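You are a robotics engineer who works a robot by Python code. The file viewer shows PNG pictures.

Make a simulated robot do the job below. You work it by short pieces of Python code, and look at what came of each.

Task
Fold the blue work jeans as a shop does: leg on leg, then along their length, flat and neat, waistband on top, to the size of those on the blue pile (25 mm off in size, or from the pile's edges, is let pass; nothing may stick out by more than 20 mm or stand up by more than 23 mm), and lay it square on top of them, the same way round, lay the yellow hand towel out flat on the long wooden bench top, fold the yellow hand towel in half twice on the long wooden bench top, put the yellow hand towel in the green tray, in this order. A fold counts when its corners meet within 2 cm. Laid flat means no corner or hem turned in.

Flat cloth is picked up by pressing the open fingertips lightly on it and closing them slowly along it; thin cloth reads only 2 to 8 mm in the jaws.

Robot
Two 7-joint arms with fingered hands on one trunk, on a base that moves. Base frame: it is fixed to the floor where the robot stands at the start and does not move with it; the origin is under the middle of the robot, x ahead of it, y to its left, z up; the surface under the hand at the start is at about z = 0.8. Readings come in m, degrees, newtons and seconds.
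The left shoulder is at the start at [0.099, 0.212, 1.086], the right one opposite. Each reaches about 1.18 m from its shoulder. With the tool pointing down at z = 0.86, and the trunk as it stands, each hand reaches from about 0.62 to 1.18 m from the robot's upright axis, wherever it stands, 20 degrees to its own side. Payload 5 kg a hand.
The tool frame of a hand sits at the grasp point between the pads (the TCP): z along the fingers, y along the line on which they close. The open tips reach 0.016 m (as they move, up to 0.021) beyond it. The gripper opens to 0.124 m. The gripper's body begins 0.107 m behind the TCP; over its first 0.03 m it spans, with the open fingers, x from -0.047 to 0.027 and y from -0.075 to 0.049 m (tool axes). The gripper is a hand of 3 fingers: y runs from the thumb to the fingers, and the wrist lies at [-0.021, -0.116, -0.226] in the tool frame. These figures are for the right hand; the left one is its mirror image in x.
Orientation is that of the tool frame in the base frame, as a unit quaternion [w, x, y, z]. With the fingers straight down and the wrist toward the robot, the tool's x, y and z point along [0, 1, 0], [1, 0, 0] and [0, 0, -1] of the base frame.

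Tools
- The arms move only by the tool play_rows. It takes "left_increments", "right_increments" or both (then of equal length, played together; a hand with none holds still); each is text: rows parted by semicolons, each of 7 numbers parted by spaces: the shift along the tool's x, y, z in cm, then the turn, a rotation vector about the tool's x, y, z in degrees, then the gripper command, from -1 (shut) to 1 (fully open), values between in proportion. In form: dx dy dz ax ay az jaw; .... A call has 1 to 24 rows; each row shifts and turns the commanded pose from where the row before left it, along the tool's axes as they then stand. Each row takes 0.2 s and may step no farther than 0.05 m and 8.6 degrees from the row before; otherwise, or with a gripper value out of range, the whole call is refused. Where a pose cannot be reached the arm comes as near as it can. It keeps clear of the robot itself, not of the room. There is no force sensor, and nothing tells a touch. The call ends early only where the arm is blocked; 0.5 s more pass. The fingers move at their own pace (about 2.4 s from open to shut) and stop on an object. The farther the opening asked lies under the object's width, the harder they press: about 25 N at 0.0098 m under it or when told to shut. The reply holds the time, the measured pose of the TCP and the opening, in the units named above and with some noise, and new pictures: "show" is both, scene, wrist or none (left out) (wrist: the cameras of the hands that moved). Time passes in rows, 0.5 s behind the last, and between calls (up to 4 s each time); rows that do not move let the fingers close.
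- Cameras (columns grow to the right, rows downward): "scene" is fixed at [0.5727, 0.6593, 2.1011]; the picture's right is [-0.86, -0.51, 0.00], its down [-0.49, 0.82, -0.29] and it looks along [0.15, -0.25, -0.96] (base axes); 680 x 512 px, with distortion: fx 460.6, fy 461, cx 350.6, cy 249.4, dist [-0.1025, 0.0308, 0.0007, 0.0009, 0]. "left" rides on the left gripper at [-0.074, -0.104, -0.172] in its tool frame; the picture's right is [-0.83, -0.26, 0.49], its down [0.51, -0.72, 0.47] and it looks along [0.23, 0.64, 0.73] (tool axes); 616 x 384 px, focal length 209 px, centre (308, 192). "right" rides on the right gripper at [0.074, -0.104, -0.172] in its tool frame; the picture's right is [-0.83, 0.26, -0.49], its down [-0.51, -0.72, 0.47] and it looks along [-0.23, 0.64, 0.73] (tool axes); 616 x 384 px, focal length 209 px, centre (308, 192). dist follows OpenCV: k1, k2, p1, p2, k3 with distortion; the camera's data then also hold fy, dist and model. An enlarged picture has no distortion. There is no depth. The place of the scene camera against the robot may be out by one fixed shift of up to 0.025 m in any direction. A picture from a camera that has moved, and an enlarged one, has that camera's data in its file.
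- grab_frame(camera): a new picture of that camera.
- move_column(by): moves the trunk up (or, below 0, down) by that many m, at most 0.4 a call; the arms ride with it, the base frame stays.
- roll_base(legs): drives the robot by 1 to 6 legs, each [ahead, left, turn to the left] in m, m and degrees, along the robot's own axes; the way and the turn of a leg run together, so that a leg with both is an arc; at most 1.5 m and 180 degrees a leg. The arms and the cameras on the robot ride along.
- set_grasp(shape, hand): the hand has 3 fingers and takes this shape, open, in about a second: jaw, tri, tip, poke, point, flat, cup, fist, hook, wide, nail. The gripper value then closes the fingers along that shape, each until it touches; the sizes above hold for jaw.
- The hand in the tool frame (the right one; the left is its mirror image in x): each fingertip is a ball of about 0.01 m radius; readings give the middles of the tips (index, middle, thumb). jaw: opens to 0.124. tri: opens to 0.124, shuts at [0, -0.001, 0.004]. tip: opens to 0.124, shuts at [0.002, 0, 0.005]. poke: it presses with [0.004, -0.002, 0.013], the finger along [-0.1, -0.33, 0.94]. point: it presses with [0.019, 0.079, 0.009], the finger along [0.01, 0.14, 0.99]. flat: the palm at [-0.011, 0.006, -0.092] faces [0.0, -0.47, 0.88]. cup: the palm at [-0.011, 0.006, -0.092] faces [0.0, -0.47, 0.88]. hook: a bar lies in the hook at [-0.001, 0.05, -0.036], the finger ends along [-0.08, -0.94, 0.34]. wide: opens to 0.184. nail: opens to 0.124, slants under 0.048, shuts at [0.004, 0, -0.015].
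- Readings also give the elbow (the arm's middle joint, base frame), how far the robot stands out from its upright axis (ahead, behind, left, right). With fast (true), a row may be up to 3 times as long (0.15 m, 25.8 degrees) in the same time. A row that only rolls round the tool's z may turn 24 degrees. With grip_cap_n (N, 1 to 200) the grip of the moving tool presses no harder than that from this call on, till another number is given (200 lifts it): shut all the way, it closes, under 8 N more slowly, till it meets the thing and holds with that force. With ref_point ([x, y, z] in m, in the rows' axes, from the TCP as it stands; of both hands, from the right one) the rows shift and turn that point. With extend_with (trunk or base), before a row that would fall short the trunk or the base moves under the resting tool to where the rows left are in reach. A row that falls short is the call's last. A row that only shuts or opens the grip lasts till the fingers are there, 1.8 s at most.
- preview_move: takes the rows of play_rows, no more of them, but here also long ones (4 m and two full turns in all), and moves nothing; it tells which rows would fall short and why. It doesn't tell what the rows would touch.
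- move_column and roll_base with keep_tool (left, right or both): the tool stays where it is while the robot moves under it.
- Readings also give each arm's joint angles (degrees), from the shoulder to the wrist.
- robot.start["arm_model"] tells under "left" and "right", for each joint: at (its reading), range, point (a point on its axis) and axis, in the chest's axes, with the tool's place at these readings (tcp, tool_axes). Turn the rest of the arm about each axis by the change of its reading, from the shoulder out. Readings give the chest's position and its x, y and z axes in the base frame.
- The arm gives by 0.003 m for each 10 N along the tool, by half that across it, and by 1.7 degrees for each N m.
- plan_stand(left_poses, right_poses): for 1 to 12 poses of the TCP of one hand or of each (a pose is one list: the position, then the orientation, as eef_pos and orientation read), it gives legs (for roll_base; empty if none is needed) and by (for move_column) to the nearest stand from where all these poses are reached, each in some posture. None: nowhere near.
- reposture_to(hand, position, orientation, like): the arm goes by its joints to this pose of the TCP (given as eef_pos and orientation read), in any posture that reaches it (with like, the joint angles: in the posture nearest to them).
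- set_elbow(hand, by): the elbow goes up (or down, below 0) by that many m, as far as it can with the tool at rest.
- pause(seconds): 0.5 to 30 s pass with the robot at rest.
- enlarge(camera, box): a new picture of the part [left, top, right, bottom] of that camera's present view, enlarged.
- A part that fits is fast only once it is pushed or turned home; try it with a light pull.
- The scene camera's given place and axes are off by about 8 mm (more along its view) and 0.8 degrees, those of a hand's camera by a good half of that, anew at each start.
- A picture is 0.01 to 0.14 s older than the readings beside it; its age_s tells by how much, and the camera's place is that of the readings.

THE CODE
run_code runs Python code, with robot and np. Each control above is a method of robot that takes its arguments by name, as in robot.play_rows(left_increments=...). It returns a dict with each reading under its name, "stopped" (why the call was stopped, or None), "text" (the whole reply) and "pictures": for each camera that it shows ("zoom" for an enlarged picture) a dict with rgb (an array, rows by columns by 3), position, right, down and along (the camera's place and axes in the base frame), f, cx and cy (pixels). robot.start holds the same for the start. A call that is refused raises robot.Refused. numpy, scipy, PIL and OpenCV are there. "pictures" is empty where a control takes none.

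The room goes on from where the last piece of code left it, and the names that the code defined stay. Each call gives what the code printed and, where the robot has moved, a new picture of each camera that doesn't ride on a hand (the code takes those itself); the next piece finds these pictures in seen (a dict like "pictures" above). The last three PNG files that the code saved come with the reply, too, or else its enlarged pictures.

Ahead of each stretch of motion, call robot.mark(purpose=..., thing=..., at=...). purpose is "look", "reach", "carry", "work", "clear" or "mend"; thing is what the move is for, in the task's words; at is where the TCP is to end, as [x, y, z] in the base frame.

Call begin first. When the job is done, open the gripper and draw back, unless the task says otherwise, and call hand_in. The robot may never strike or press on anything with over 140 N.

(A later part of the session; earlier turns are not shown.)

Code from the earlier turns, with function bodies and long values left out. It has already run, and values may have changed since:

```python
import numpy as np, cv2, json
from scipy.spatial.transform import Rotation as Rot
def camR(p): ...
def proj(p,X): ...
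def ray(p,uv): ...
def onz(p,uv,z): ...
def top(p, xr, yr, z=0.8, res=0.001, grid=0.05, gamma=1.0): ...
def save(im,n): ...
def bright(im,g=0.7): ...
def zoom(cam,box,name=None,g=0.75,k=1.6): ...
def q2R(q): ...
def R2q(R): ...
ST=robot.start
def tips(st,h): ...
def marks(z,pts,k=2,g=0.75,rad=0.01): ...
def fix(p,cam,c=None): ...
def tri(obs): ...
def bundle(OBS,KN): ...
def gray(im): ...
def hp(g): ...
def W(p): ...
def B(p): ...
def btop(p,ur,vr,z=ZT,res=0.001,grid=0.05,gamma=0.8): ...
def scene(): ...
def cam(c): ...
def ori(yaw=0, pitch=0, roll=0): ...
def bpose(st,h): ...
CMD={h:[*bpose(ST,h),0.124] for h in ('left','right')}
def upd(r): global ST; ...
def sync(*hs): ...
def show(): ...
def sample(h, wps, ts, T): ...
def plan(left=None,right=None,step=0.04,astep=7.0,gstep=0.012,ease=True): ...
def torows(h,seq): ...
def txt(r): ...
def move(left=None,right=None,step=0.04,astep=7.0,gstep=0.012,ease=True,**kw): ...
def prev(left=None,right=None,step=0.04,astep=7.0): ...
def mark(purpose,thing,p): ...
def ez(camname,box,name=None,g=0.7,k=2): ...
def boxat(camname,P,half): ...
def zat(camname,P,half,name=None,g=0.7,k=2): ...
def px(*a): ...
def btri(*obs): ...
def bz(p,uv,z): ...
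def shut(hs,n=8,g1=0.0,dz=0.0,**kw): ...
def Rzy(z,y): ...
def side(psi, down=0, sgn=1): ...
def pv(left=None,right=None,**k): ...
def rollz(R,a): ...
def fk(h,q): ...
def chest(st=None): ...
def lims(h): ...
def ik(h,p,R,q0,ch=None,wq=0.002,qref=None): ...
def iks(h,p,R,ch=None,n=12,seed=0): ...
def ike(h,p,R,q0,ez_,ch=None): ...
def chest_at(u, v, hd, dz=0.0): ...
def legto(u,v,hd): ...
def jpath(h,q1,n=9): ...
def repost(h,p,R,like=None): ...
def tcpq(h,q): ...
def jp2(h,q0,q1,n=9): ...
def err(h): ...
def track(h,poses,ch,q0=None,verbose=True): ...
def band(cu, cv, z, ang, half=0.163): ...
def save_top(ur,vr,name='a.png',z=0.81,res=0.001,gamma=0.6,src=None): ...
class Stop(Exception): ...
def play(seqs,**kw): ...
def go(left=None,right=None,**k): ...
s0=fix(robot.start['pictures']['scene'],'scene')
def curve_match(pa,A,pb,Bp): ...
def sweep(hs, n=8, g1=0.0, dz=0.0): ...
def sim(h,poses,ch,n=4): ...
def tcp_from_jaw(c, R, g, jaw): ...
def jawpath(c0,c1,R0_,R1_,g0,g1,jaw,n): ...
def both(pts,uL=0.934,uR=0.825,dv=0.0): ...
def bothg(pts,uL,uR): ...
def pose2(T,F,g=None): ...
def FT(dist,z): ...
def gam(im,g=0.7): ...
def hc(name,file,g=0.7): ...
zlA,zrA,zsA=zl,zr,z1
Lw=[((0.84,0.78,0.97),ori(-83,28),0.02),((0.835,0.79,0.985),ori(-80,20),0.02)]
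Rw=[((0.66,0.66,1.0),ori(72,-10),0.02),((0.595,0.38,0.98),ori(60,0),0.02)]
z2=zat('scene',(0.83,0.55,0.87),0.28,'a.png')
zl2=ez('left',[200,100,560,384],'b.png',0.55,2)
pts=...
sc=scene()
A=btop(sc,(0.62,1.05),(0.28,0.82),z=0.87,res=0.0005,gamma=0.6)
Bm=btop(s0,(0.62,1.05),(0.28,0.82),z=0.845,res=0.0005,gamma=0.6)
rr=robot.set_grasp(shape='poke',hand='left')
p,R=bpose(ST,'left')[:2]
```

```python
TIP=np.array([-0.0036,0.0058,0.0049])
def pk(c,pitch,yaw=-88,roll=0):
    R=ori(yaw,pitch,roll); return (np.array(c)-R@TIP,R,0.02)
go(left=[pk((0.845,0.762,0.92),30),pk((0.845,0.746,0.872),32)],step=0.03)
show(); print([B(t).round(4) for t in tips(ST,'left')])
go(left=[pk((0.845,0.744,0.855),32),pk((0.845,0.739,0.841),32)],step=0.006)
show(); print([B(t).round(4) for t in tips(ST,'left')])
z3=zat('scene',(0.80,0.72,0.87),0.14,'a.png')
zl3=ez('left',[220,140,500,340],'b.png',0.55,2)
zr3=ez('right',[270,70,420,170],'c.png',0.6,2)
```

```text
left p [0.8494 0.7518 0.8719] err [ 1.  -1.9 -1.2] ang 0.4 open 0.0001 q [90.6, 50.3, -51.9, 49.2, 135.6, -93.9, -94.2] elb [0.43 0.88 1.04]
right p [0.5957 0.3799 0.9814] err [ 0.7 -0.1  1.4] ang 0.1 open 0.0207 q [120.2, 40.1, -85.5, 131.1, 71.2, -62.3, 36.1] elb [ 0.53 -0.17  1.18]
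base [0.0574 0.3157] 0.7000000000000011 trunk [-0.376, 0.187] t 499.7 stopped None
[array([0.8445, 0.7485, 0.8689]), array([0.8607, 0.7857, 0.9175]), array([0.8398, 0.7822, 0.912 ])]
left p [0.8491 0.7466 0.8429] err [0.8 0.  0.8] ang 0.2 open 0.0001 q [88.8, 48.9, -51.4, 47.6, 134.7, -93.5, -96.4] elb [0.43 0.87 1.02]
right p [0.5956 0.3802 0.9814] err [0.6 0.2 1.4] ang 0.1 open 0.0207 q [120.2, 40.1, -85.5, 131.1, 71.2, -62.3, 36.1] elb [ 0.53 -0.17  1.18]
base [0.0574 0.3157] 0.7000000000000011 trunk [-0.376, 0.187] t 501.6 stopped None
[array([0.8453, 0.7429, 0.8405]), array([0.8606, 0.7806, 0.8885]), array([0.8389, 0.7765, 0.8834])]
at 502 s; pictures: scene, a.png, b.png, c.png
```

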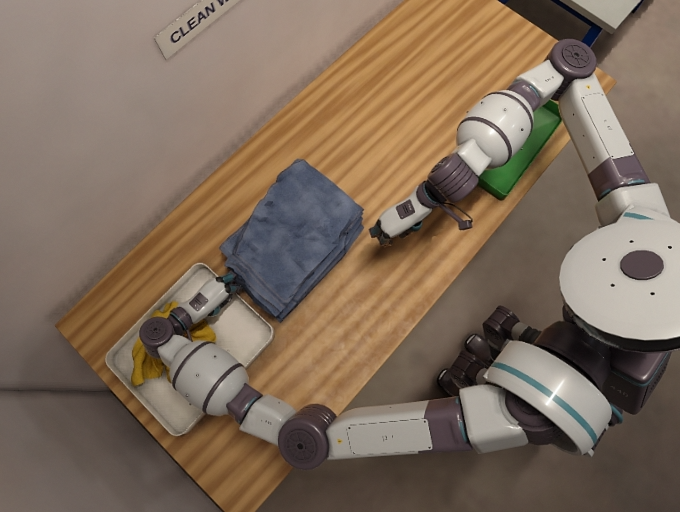

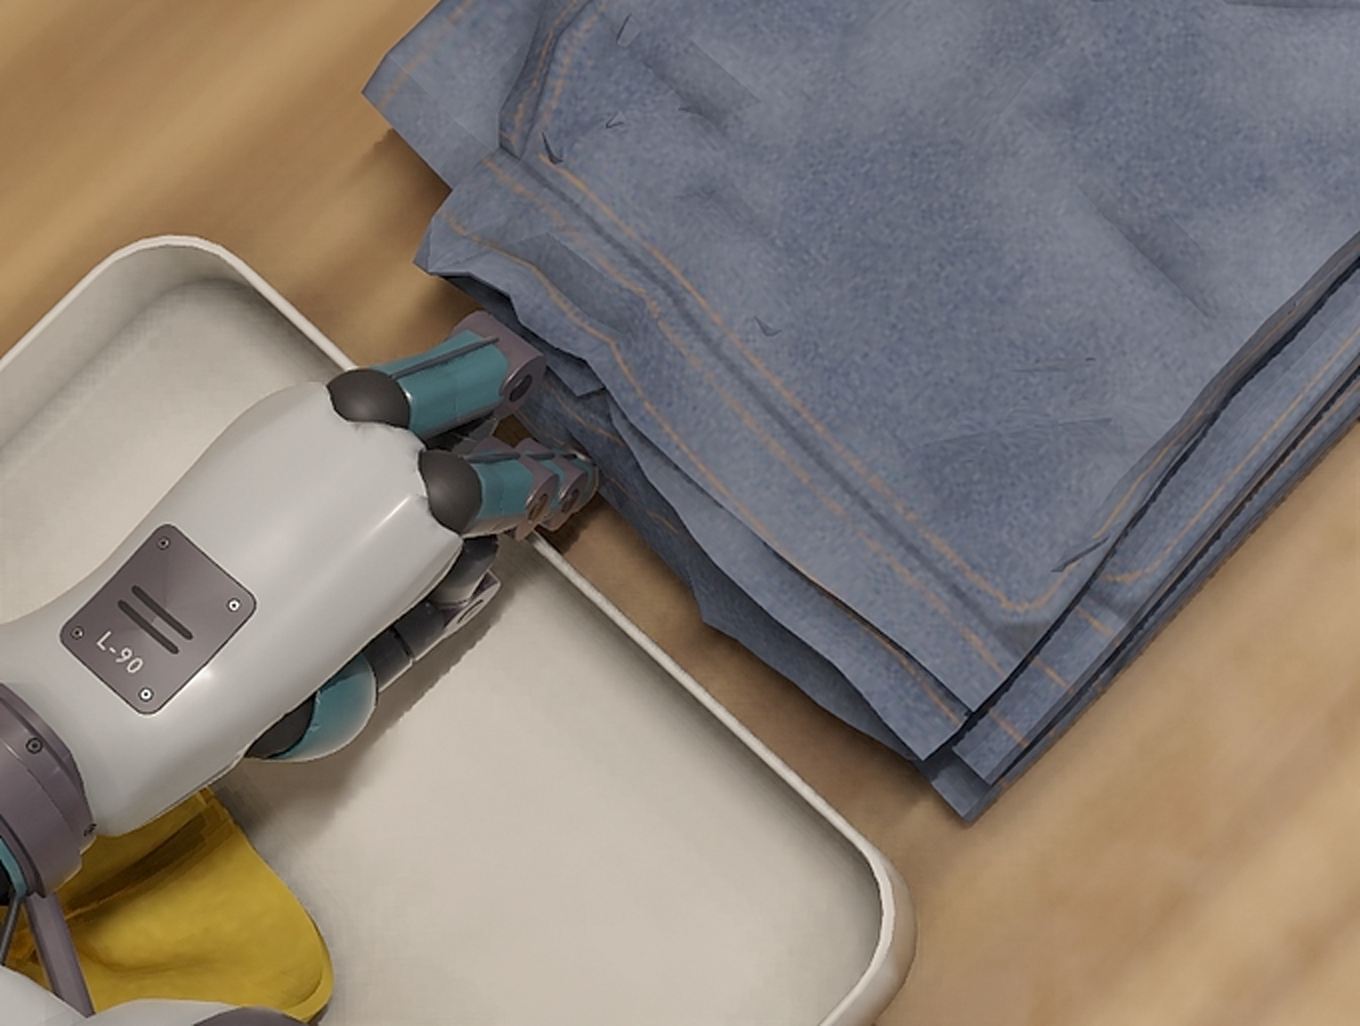

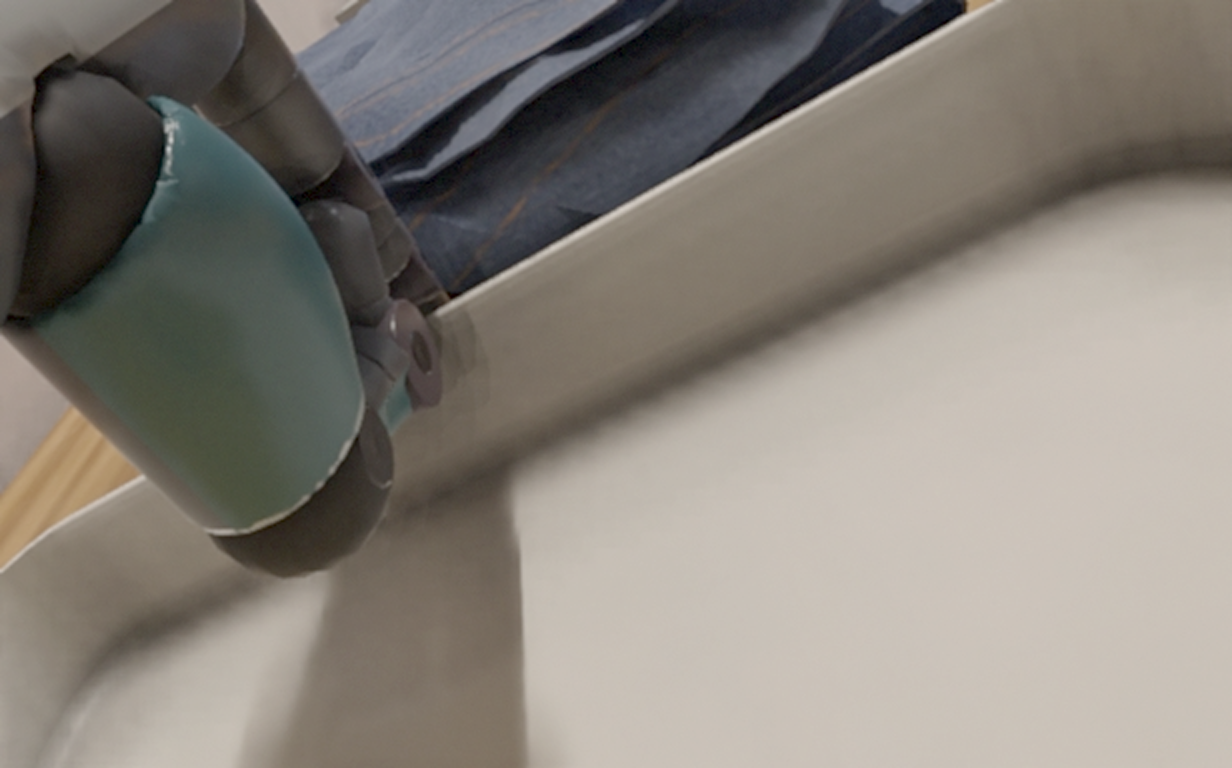

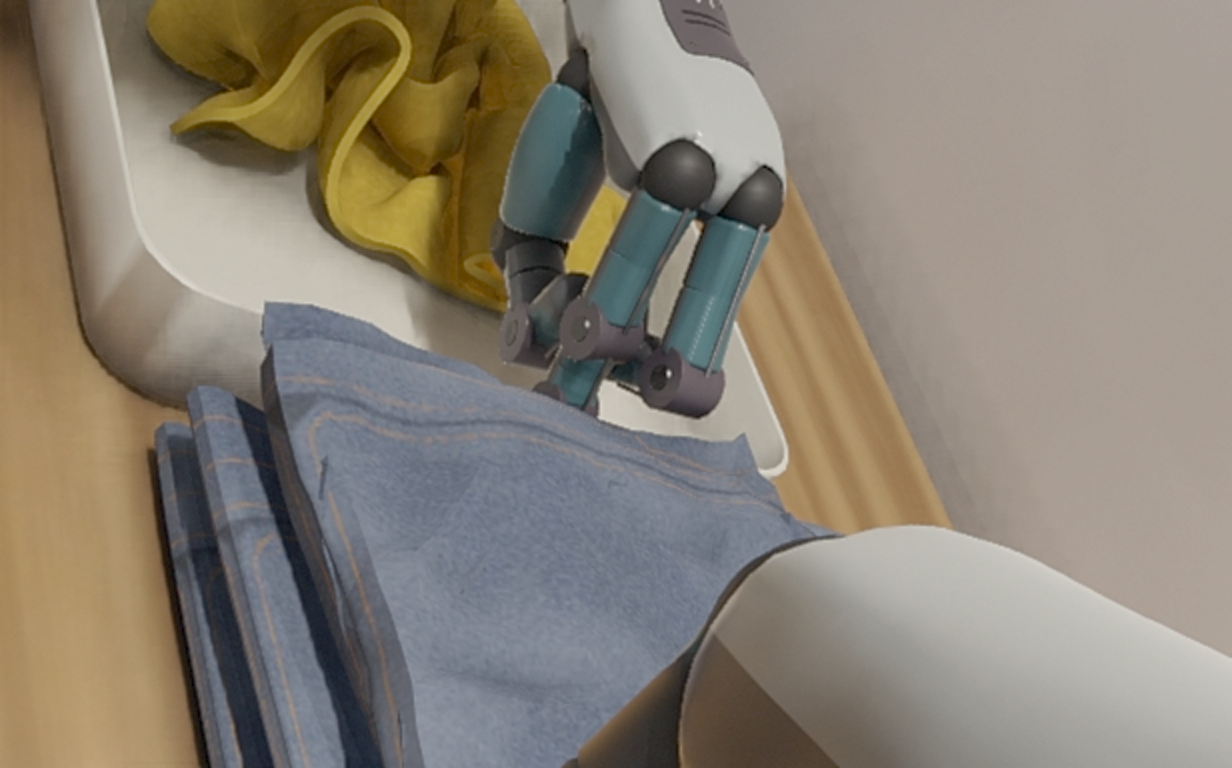

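```python
p,R=bpose(ST,'left')[:2]
print([(R.T@(B(t)-p)).round(4) for t in tips(ST,'left')])
for uv,z in [((600,500),0.835),((703,620),0.848),((690,580),0.845),((515,415),0.835),((800,690),0.86)]: print(uv,bz(z3,uv,z).round(3))
TIP=(R.T@(B(tips(ST,'left')[0])-p))
go(left=[pk((0.845,0.7385,0.839),32)],step=0.003)
show(); print([B(t).round(4) for t in tips(ST,'left')]); 
p,R=bpose(ST,'left')[:2]; print((R.T@(B(tips(ST,'left')[0])-p)).round(4))
z3=zat('scene',(0.80,0.72,0.87),0.14,'a.png')
```

```text
[array([-0.004 ,  0.0018,  0.0039]), array([ 0.0127, -0.0043, -0.0564]), array([-0.0091, -0.0043, -0.0504])]
(600, 500) [0.833 0.734 0.835]
(703, 620) [0.783 0.739 0.848]
(690, 580) [0.795 0.733 0.845]
(515, 415) [0.869 0.733 0.835]
(800, 690) [0.746 0.735 0.86 ]
left p [0.8498 0.7411 0.8409] err [ 0.9 -1.2 -0.5] ang 0.3 open 0.0001 q [88.5, 48.9, -51.3, 48.3, 134.6, -93.0, -96.0] elb [0.43 0.88 1.02]
right p [0.5956 0.3802 0.9814] err [0.6 0.2 1.4] ang 0.1 open 0.0207 q [120.2, 40.1, -85.5, 131.1, 71.2, -62.3, 36.1] elb [ 0.53 -0.17  1.18]
base [0.0574 0.3157] 0.7000000000000011 trunk [-0.376, 0.187] t 502.7 stopped None
[array([0.8455, 0.7382, 0.8376]), array([0.8611, 0.775 , 0.8865]), array([0.8401, 0.7714, 0.8808])]
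[-0.0044  0.0006  0.0042]
at 503 s; pictures: scene, a.png
```

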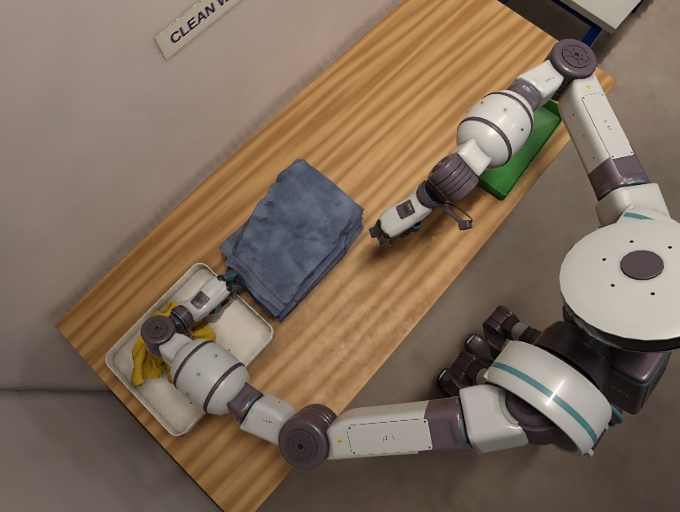

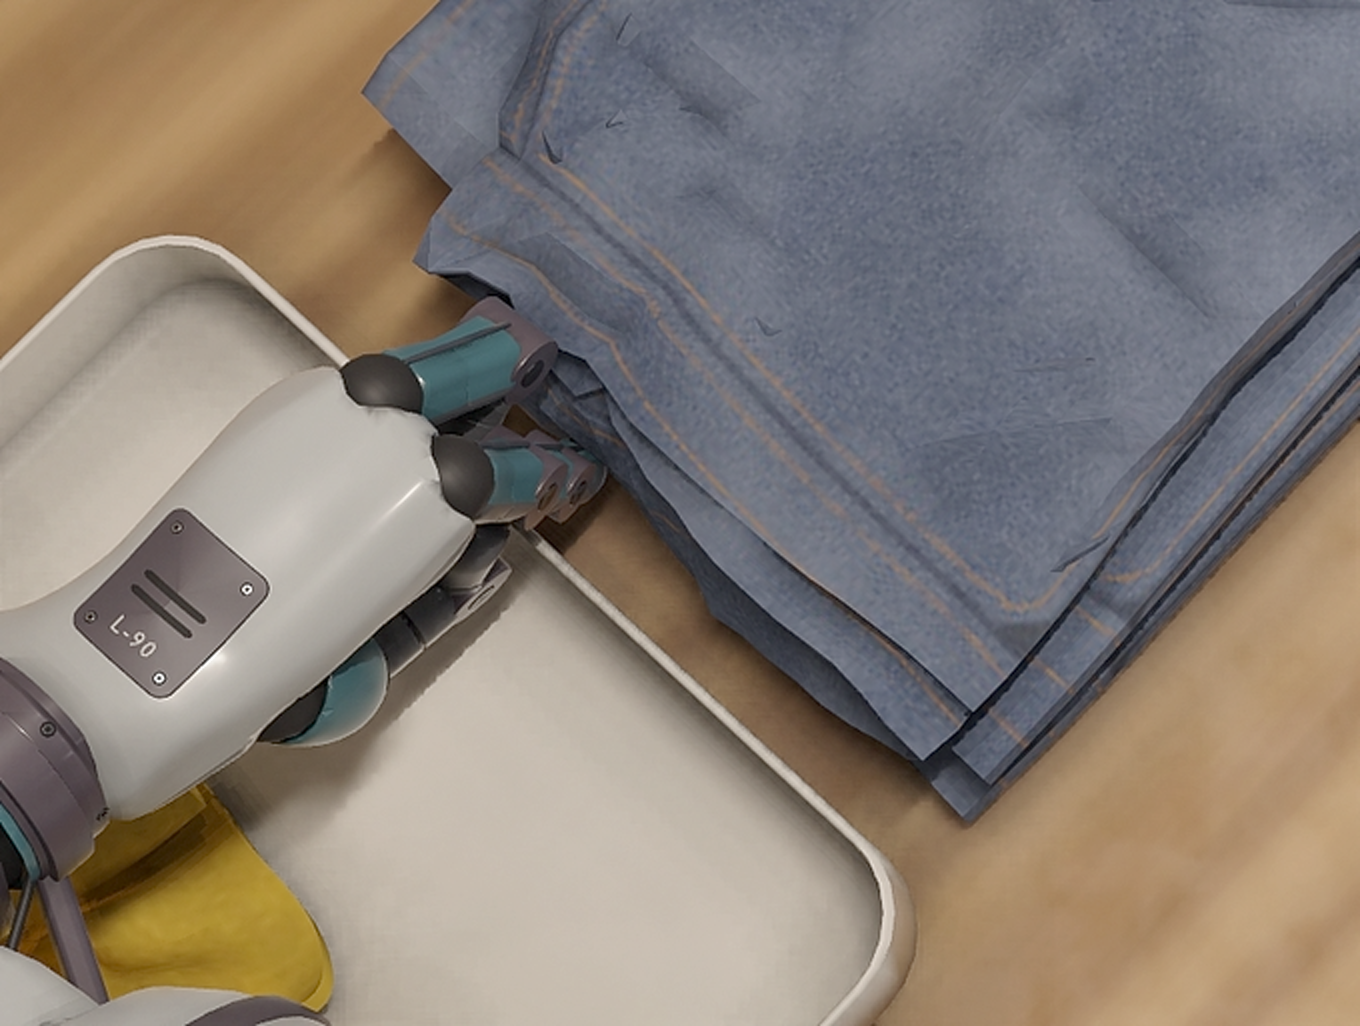

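```python
TIP=np.array([-0.0044,0.0006,0.0042])
def tipinfo():
    p,R=bpose(ST,'left')[:2]; t=B(tips(ST,'left')[0]); print('tip',t.round(4),'in tool',(R.T@(t-p)).round(4),'err',(err('left')*1000).round(1))
go(left=[pk((0.845,0.733,0.838),32)],step=0.003); tipinfo()
z3=zat('scene',(0.80,0.72,0.87),0.14,'a.png')
```

```text
tip [0.8449 0.738  0.8389] in tool [-0.0043 -0.0017  0.0028] err [-0.1  2.3  1. ]
at 504 s; pictures: scene, a.png
```

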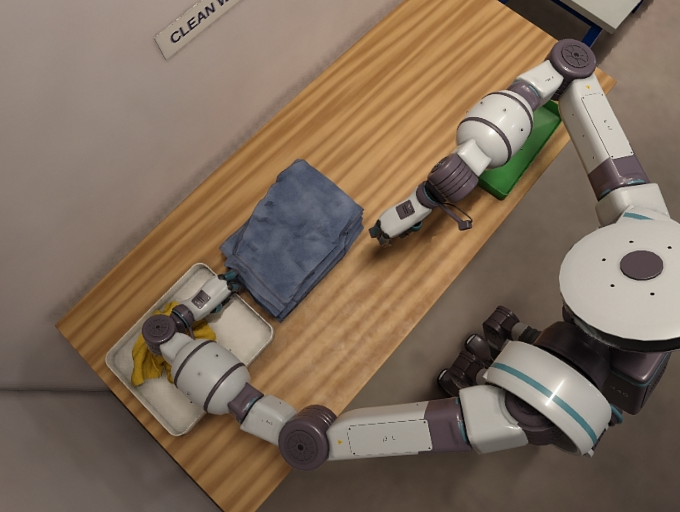

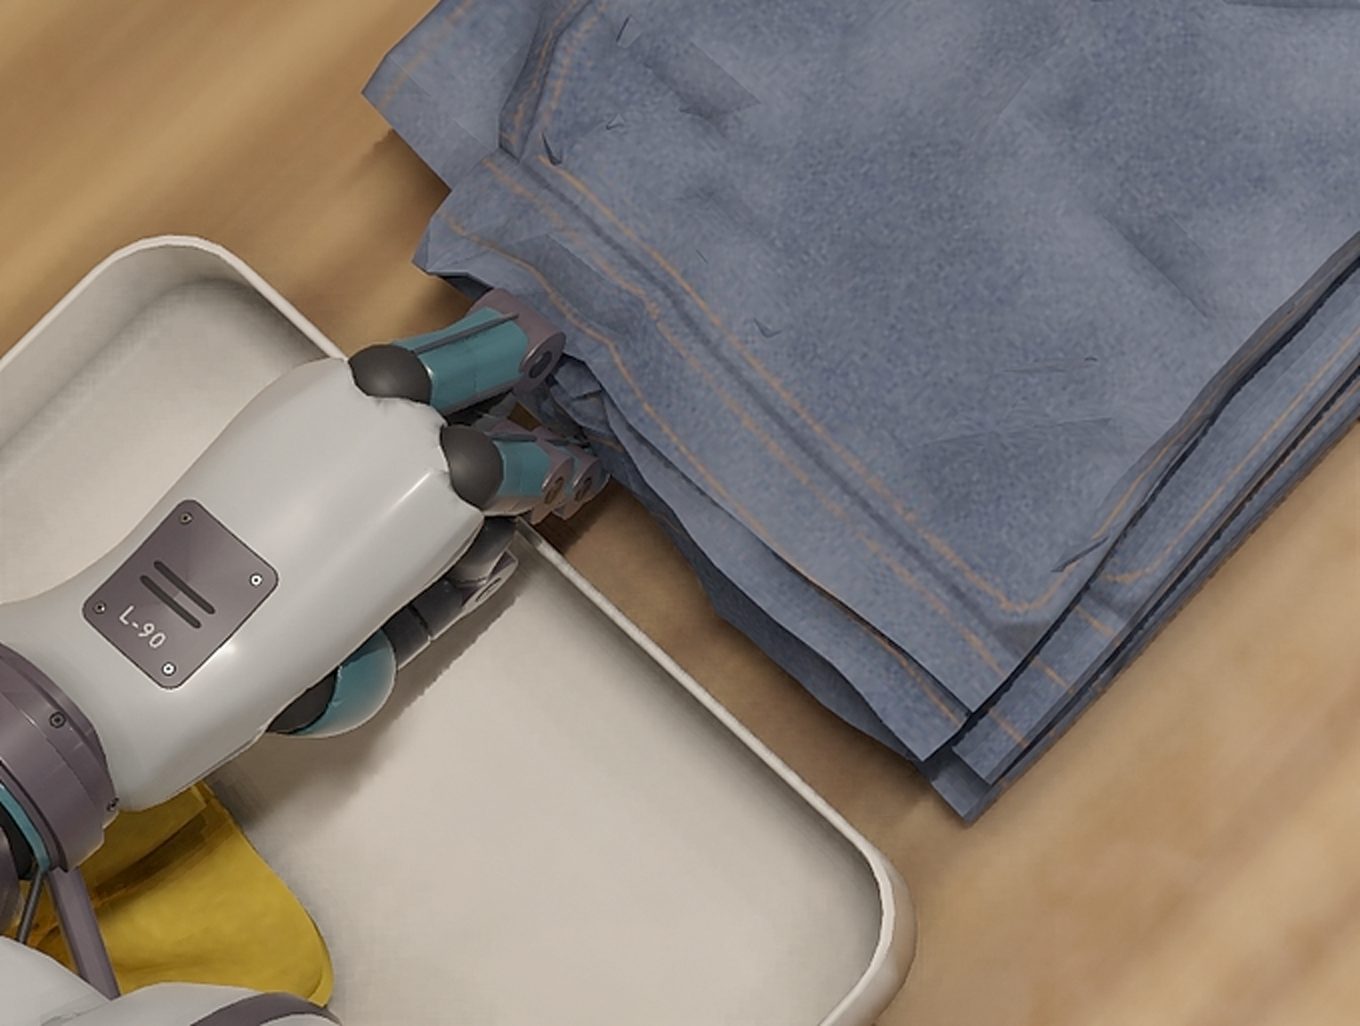

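```python
go(left=[pk((0.845,0.734,0.852),33)],step=0.004); tipinfo()
z3=zat('scene',(0.80,0.72,0.87),0.14,'a.png')
go(left=[pk((0.845,0.730,0.860),36),pk((0.845,0.724,0.8635),39)],step=0.004); tipinfo()
z4=zat('scene',(0.80,0.72,0.87),0.14,'b.png')
zl3=ez('left',[220,110,500,310],'c.png',0.55,2)
```

```text
tip [0.8434 0.7359 0.8521] in tool [-0.0053 -0.0001  0.0034] err [-0.6  1.  -0.2]
tip [0.8442 0.7192 0.8675] in tool [-0.0043  0.0045  0.0043] err [-1.  -1.7  1.6]
at 507 s; pictures: scene, a.png, b.png, c.png
```

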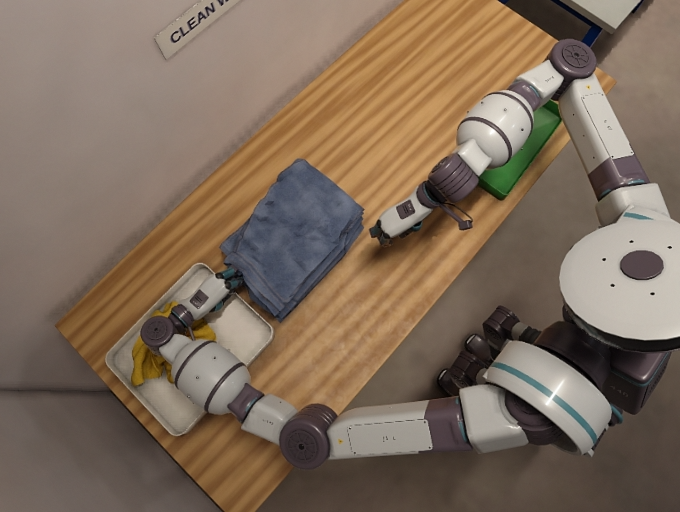

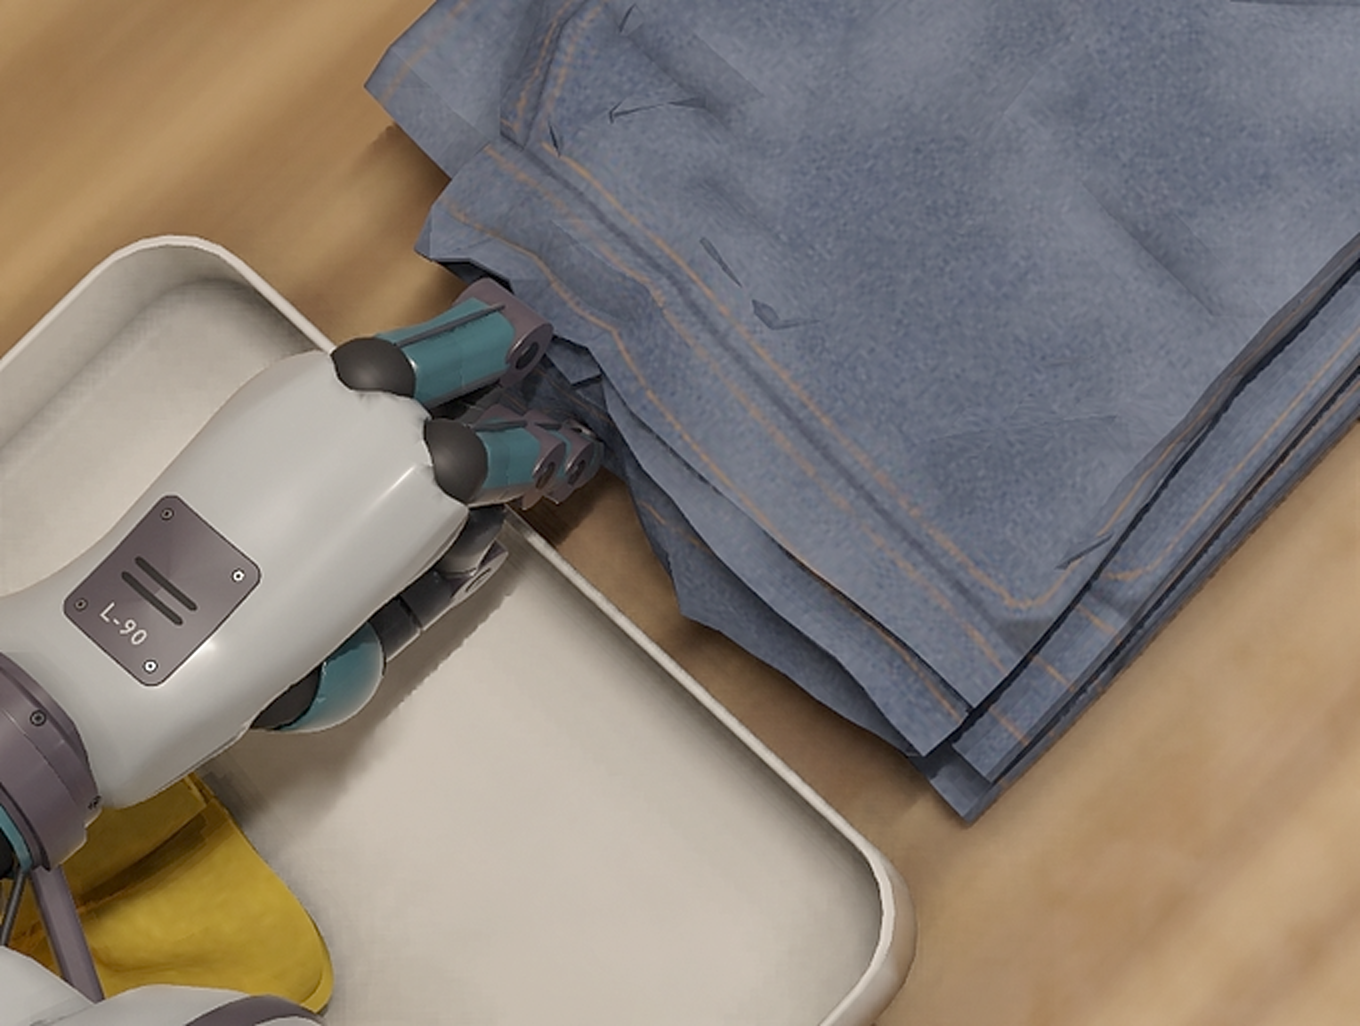

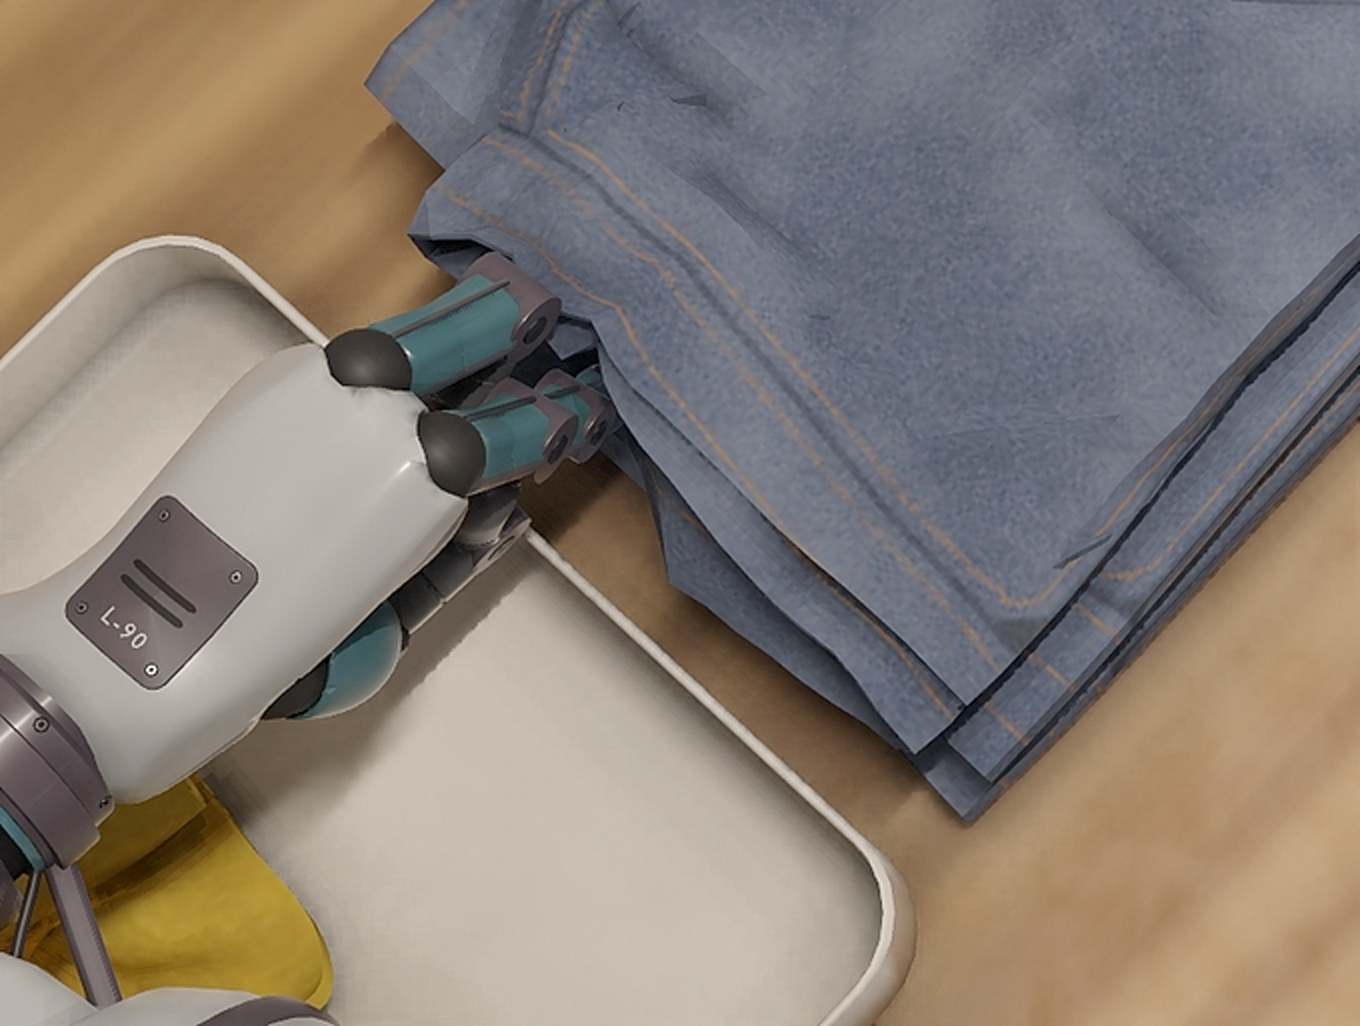

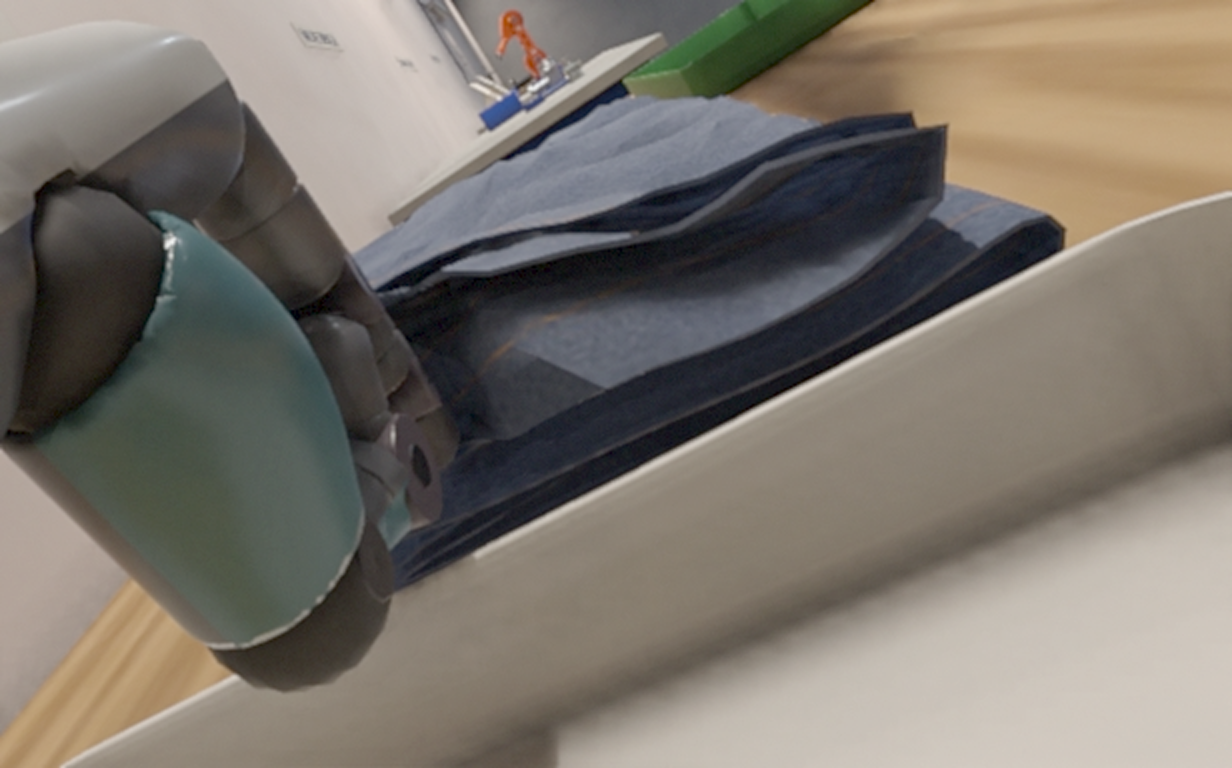

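```python
go(left=[pk((0.845,0.718,0.866),40)],step=0.004); tipinfo()
go(left=[pk((0.845,0.735,0.874),40),pk((0.845,0.765,0.89),38)],step=0.01); tipinfo()
z4=zat('scene',(0.80,0.72,0.87),0.14,'a.png')
zl3=ez('left',[220,110,500,310],'b.png',0.55,2)
zr3=ez('right',[270,70,420,170],'c.png',0.6,2)
```

```text
tip [0.8448 0.7166 0.8695] in tool [-0.0044  0.0014  0.0041] err [-0.2 -0.9  2.9]
tip [0.8464 0.7638 0.8911] in tool [-0.0042  0.0012  0.0042] err [ 1.2 -0.8  0.8]
at 510 s; pictures: scene, a.png, b.png, c.png
```

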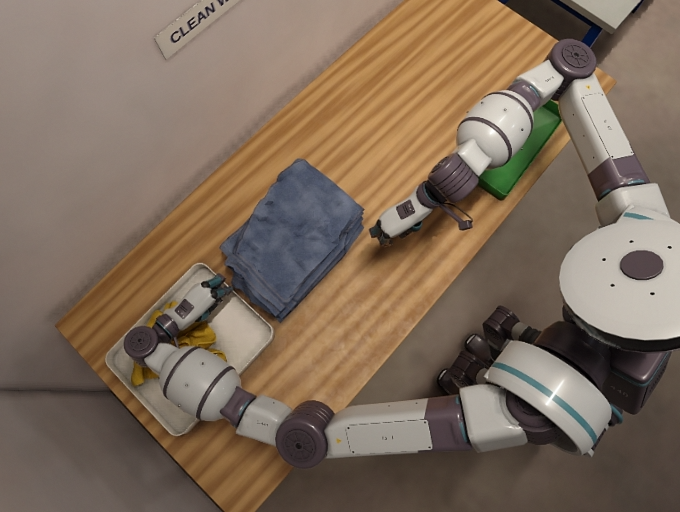

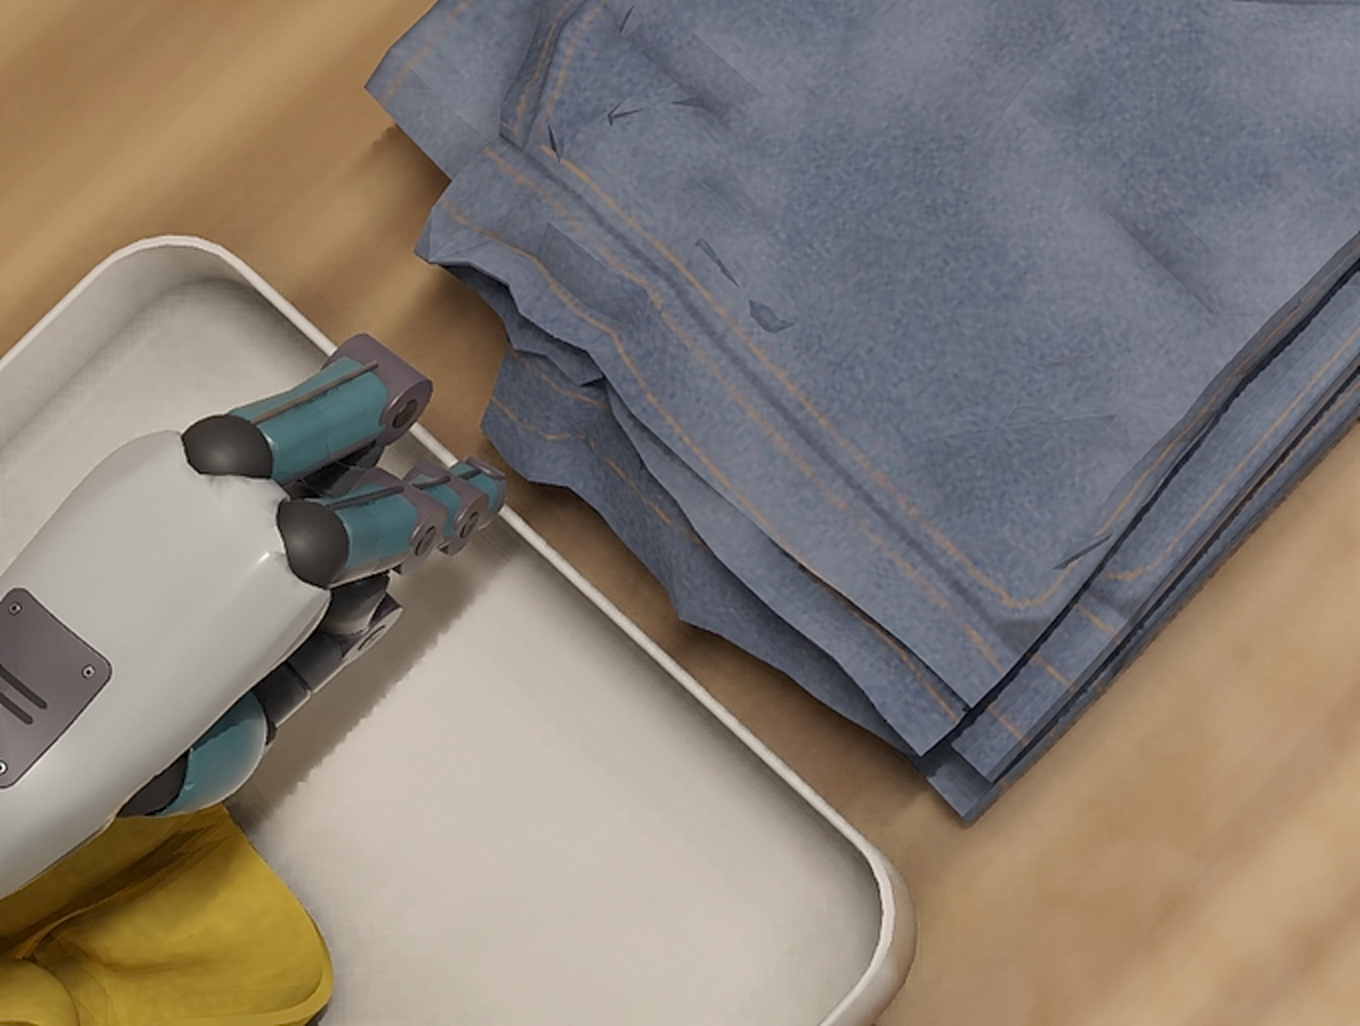

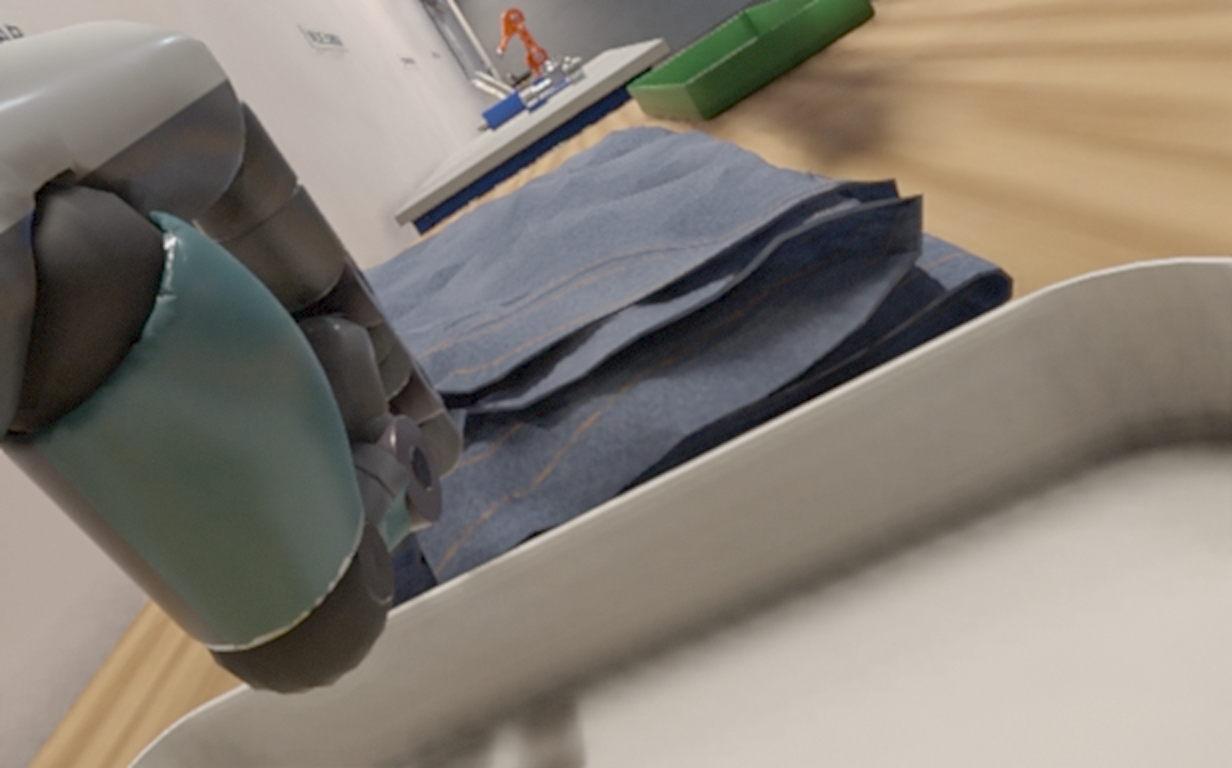

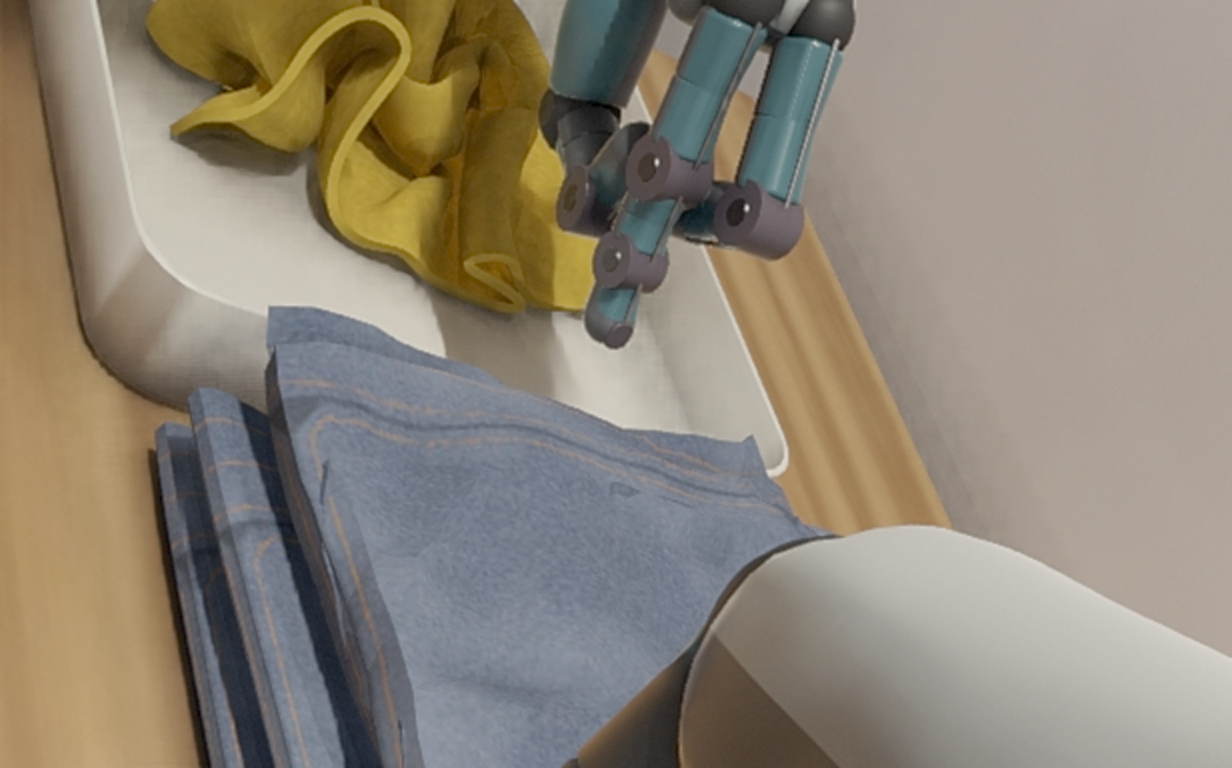

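```python
for uv,z in [((481,428),0.84),((527,482),0.845),((565,485),0.845),((680,620),0.848),((800,695),0.86),((921,754),0.878),((977,705),0.88),((414,253),0.893),((364,90),0.879),((583,386),0.89),((970,825),0.81)]: print(uv,bz(z4,uv,z).round(4))
print(btri((z4,(921,754)),(zl3,(921,196)),(zr3,(269,307))))
print(btri((z4,(977,705)),(zl3,(896,180)),(zr3,(274,347))))
print(btri((z4,(414,253)),(zr3,(753,436))))
print(btri((z4,(583,386)),(zl3,(468,412))))
print(btri((z4,(680,620)),(zl3,(690,435))))
```

```text
(481, 428) [0.872 0.742 0.84 ]
(527, 482) [0.8491 0.7442 0.845 ]
(565, 485) [0.8405 0.7377 0.845 ]
(680, 620) [0.7877 0.7432 0.848 ]
(800, 695) [0.7446 0.7358 0.86  ]
(921, 754) [0.7042 0.7253 0.878 ]
(977, 705) [0.7018 0.7056 0.88  ]
(414, 253) [0.9033 0.7197 0.893 ]
(364, 90) [0.954  0.6958 0.879 ]
(583, 386) [0.8422 0.7149 0.89  ]
(970, 825) [0.6945 0.7298 0.81  ]
(array([0.7042, 0.7256, 0.8729]), [array([2., 4.]), array([-7.,  2.]), array([-1., -1.])])
(array([0.7019, 0.7062, 0.8735]), [array([1., 5.]), array([-6.,  1.]), array([-1.,  1.])])
(array([0.9036, 0.721 , 0.8873]), [array([1., 8.]), array([6., 2.])])
(array([0.8444, 0.7144, 0.8782]), [array([5., 3.]), array([-5.,  1.])])
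(array([0.786 , 0.7432, 0.8507]), [array([2., 2.]), array([-3.,  1.])])
at 510 s; pictures: none, as the robot has not moved
```

```python
Lp=pose2((0.938,0.716,0.864),(0.938,0.668,0.893))
print(Lp[0],Lp[2],Rot.from_matrix(Lp[1]).as_euler('zyx',degrees=True))
RL=Lp[1]
def rf(c,pitch=-32,g=0.07,yaw=84):
    R=ori(yaw,pitch); return (tcp_from_jaw(c,R,g,'f'),R,g)
Lw=[((0.92,0.745,0.94),RL,0.04),Lp,((0.938,0.69,0.935),RL,0.0)]
track('left',[(p,R) for p,R,g in Lw],chest())
Rw=[((0.70,0.60,1.0),ori(75,-15),0.05),rf((0.825,0.765,0.93)),rf((0.825,0.76,0.878)),rf((0.825,0.705,0.868))]
track('right',[(p,R) for p,R,g in Rw],chest())
print(pv(left=[Lw[0],Lw[1],Lw[2],Lw[2],Lw[2]],right=[Rw[0],Rw[0]]+Rw[1:]))
```

```text
[0.938  0.6942 0.8819] 0.036140178508646564 [ -0.       0.     147.1443]
   left [0.92 0.74 0.94] [ 107.   34.  -47.   16.  121. -110. -100.] e 0.003 m 5 elb [0.54 0.77 1.11]
   left [0.94 0.69 0.88] [ 105.   28.  -40.   11.  113. -107. -104.] e 0.009 m 8 elb [0.56 0.73 1.09]
   left [0.94 0.69 0.94] [ 102.   32.  -39.   25.  116. -105.  -94.] e 0.001 m 10 elb [0.54 0.77 1.08]
   right [0.7 0.6 1. ] [122.   4. -83.  87.  87. -75.   9.] e 0.000 m 26 elb [0.62 0.11 1.2 ]
   right [0.82 0.73 0.96] [124. -23. -90.  38.  93. -78. -23.] e 0.388 m 0 elb [0.57 0.33 1.2 ]
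   right [0.82 0.72 0.91] [119. -23. -90.  37.  90. -76. -23.] e 0.361 m 0 elb [0.57 0.33 1.17]
   right [0.82 0.67 0.9 ] [118. -23. -90.  34.  90. -82. -27.] e 0.087 m 0 elb [0.57 0.33 1.16]
22 rows: right hand would fall short: row 16, 17, 18 (row 16: joint 2 at its end ; short by 0.004 m and 0.0 degrees; the last pose is in reach with the trunk moved by -0.15 m)
at 510 s; pictures: scene
```

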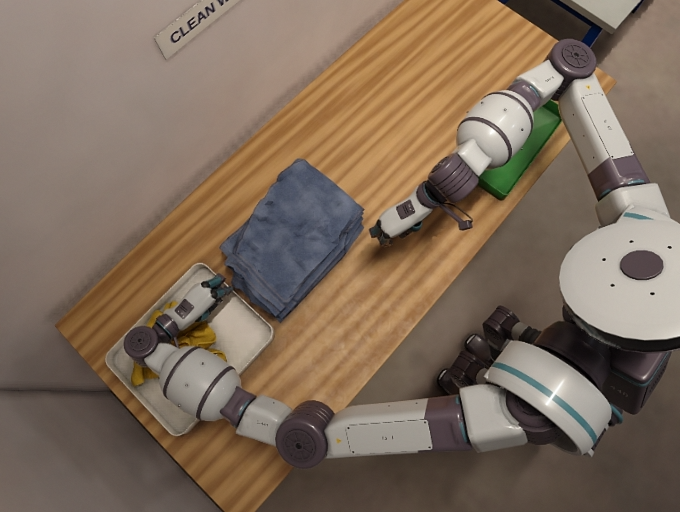

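```python
for st in [(0.09,0.41,0),(0.09,0.43,0),(0.10,0.42,3)]:
    print(st)
    ch=chest_at(*st)
    sim('left',[(p,R) for p,R,g in Lw],ch); sim('right',[(p,R) for p,R,g in Rw],ch)
```

```text
(0.09, 0.41, 0)
   l [0.92 0.74 0.94] [ 90.  43. -38.  55. 125. -94. -82.] e 0.000 m 21 elb [0.5  0.93 1.02] wr [0.94 0.96 1.07]
   l [0.94 0.69 0.88] [ 87.  37. -36.  53. 120. -91. -84.] e 0.000 m 23 elb [0.52 0.89 0.99] wr [0.96 0.91 1.01]
   l [0.94 0.69 0.94] [ 89.  38. -36.  56. 120. -92. -79.] e 0.000 m 23 elb [0.52 0.9  1.  ] wr [0.96 0.91 1.06]
   r [0.7 0.6 1. ] [127.  15. -89. 101.  92. -70.  11.] e 0.000 m 38 elb [0.64 0.11 1.23] wr [0.71 0.54 1.25]
   r [0.82 0.73 0.96] [ 128.  -17. -100.   48.  105.  -81.  -21.] e 0.000 m 5 elb [0.62 0.37 1.23] wr [0.84 0.75 1.21]
   r [0.82 0.72 0.91] [ 129.  -18. -110.   49.  113.  -74.  -22.] e 0.000 m 5 elb [0.62 0.37 1.23] wr [0.84 0.74 1.16]
   r [0.82 0.67 0.9 ] [ 129.   -9. -108.   60.  108.  -73.  -19.] e 0.000 m 13 elb [0.64 0.31 1.23] wr [0.84 0.69 1.15]
(0.09, 0.43, 0)
   l [0.92 0.74 0.94] [ 89.  42. -38.  57. 124. -92. -80.] e 0.000 m 22 elb [0.5  0.95 1.01] wr [0.94 0.96 1.07]
   l [0.94 0.69 0.88] [ 86.  36. -36.  55. 119. -90. -83.] e 0.000 m 25 elb [0.52 0.91 0.98] wr [0.96 0.91 1.01]
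   l [0.94 0.69 0.94] [ 89.  37. -35.  58. 120. -90. -78.] e 0.000 m 24 elb [0.52 0.91 1.  ] wr [0.96 0.91 1.06]
   r [0.7 0.6 1. ] [127.  17. -89. 103.  92. -70.  11.] e 0.000 m 40 elb [0.63 0.11 1.23] wr [0.71 0.54 1.25]
   r [0.82 0.73 0.96] [128. -14. -98.  52. 103. -82. -19.] e 0.000 m 9 elb [0.62 0.36 1.23] wr [0.84 0.75 1.21]
   r [0.82 0.72 0.91] [ 129.  -14. -108.   53.  110.  -74.  -20.] e 0.000 m 8 elb [0.62 0.37 1.23] wr [0.84 0.74 1.16]
   r [0.82 0.67 0.9 ] [ 128.   -7. -107.   63.  106.  -73.  -18.] e 0.000 m 16 elb [0.64 0.3  1.23] wr [0.84 0.69 1.15]
(0.1, 0.42, 3)
   l [0.92 0.74 0.94] [ 91.  40. -40.  56. 124. -93. -81.] e 0.000 m 22 elb [0.5  0.94 1.01] wr [0.94 0.96 1.07]
   l [0.94 0.69 0.88] [ 88.  34. -38.  54. 119. -90. -83.] e 0.000 m 24 elb [0.52 0.9  0.98] wr [0.96 0.91 1.01]
   l [0.94 0.69 0.94] [ 90.  35. -37.  57. 120. -91. -78.] e 0.000 m 24 elb [0.52 0.91 1.  ] wr [0.96 0.91 1.06]
   r [0.7 0.6 1. ] [127.  20. -89. 105.  91. -70.  14.] e 0.000 m 38 elb [0.66 0.1  1.23] wr [0.71 0.54 1.25]
   r [0.82 0.73 0.96] [128. -10. -98.  56. 102. -82. -16.] e 0.000 m 12 elb [0.65 0.35 1.23] wr [0.84 0.75 1.21]
   r [0.82 0.72 0.91] [ 129.  -10. -107.   57.  108.  -74.  -17.] e 0.000 m 12 elb [0.65 0.35 1.23] wr [0.84 0.74 1.16]
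   r [0.82 0.67 0.9 ] [ 128.   -3. -106.   67.  105.  -73.  -15.] e 0.000 m 19 elb [0.66 0.29 1.23] wr [0.84 0.69 1.15]
at 510 s; pictures: none, as the robot has not moved
```

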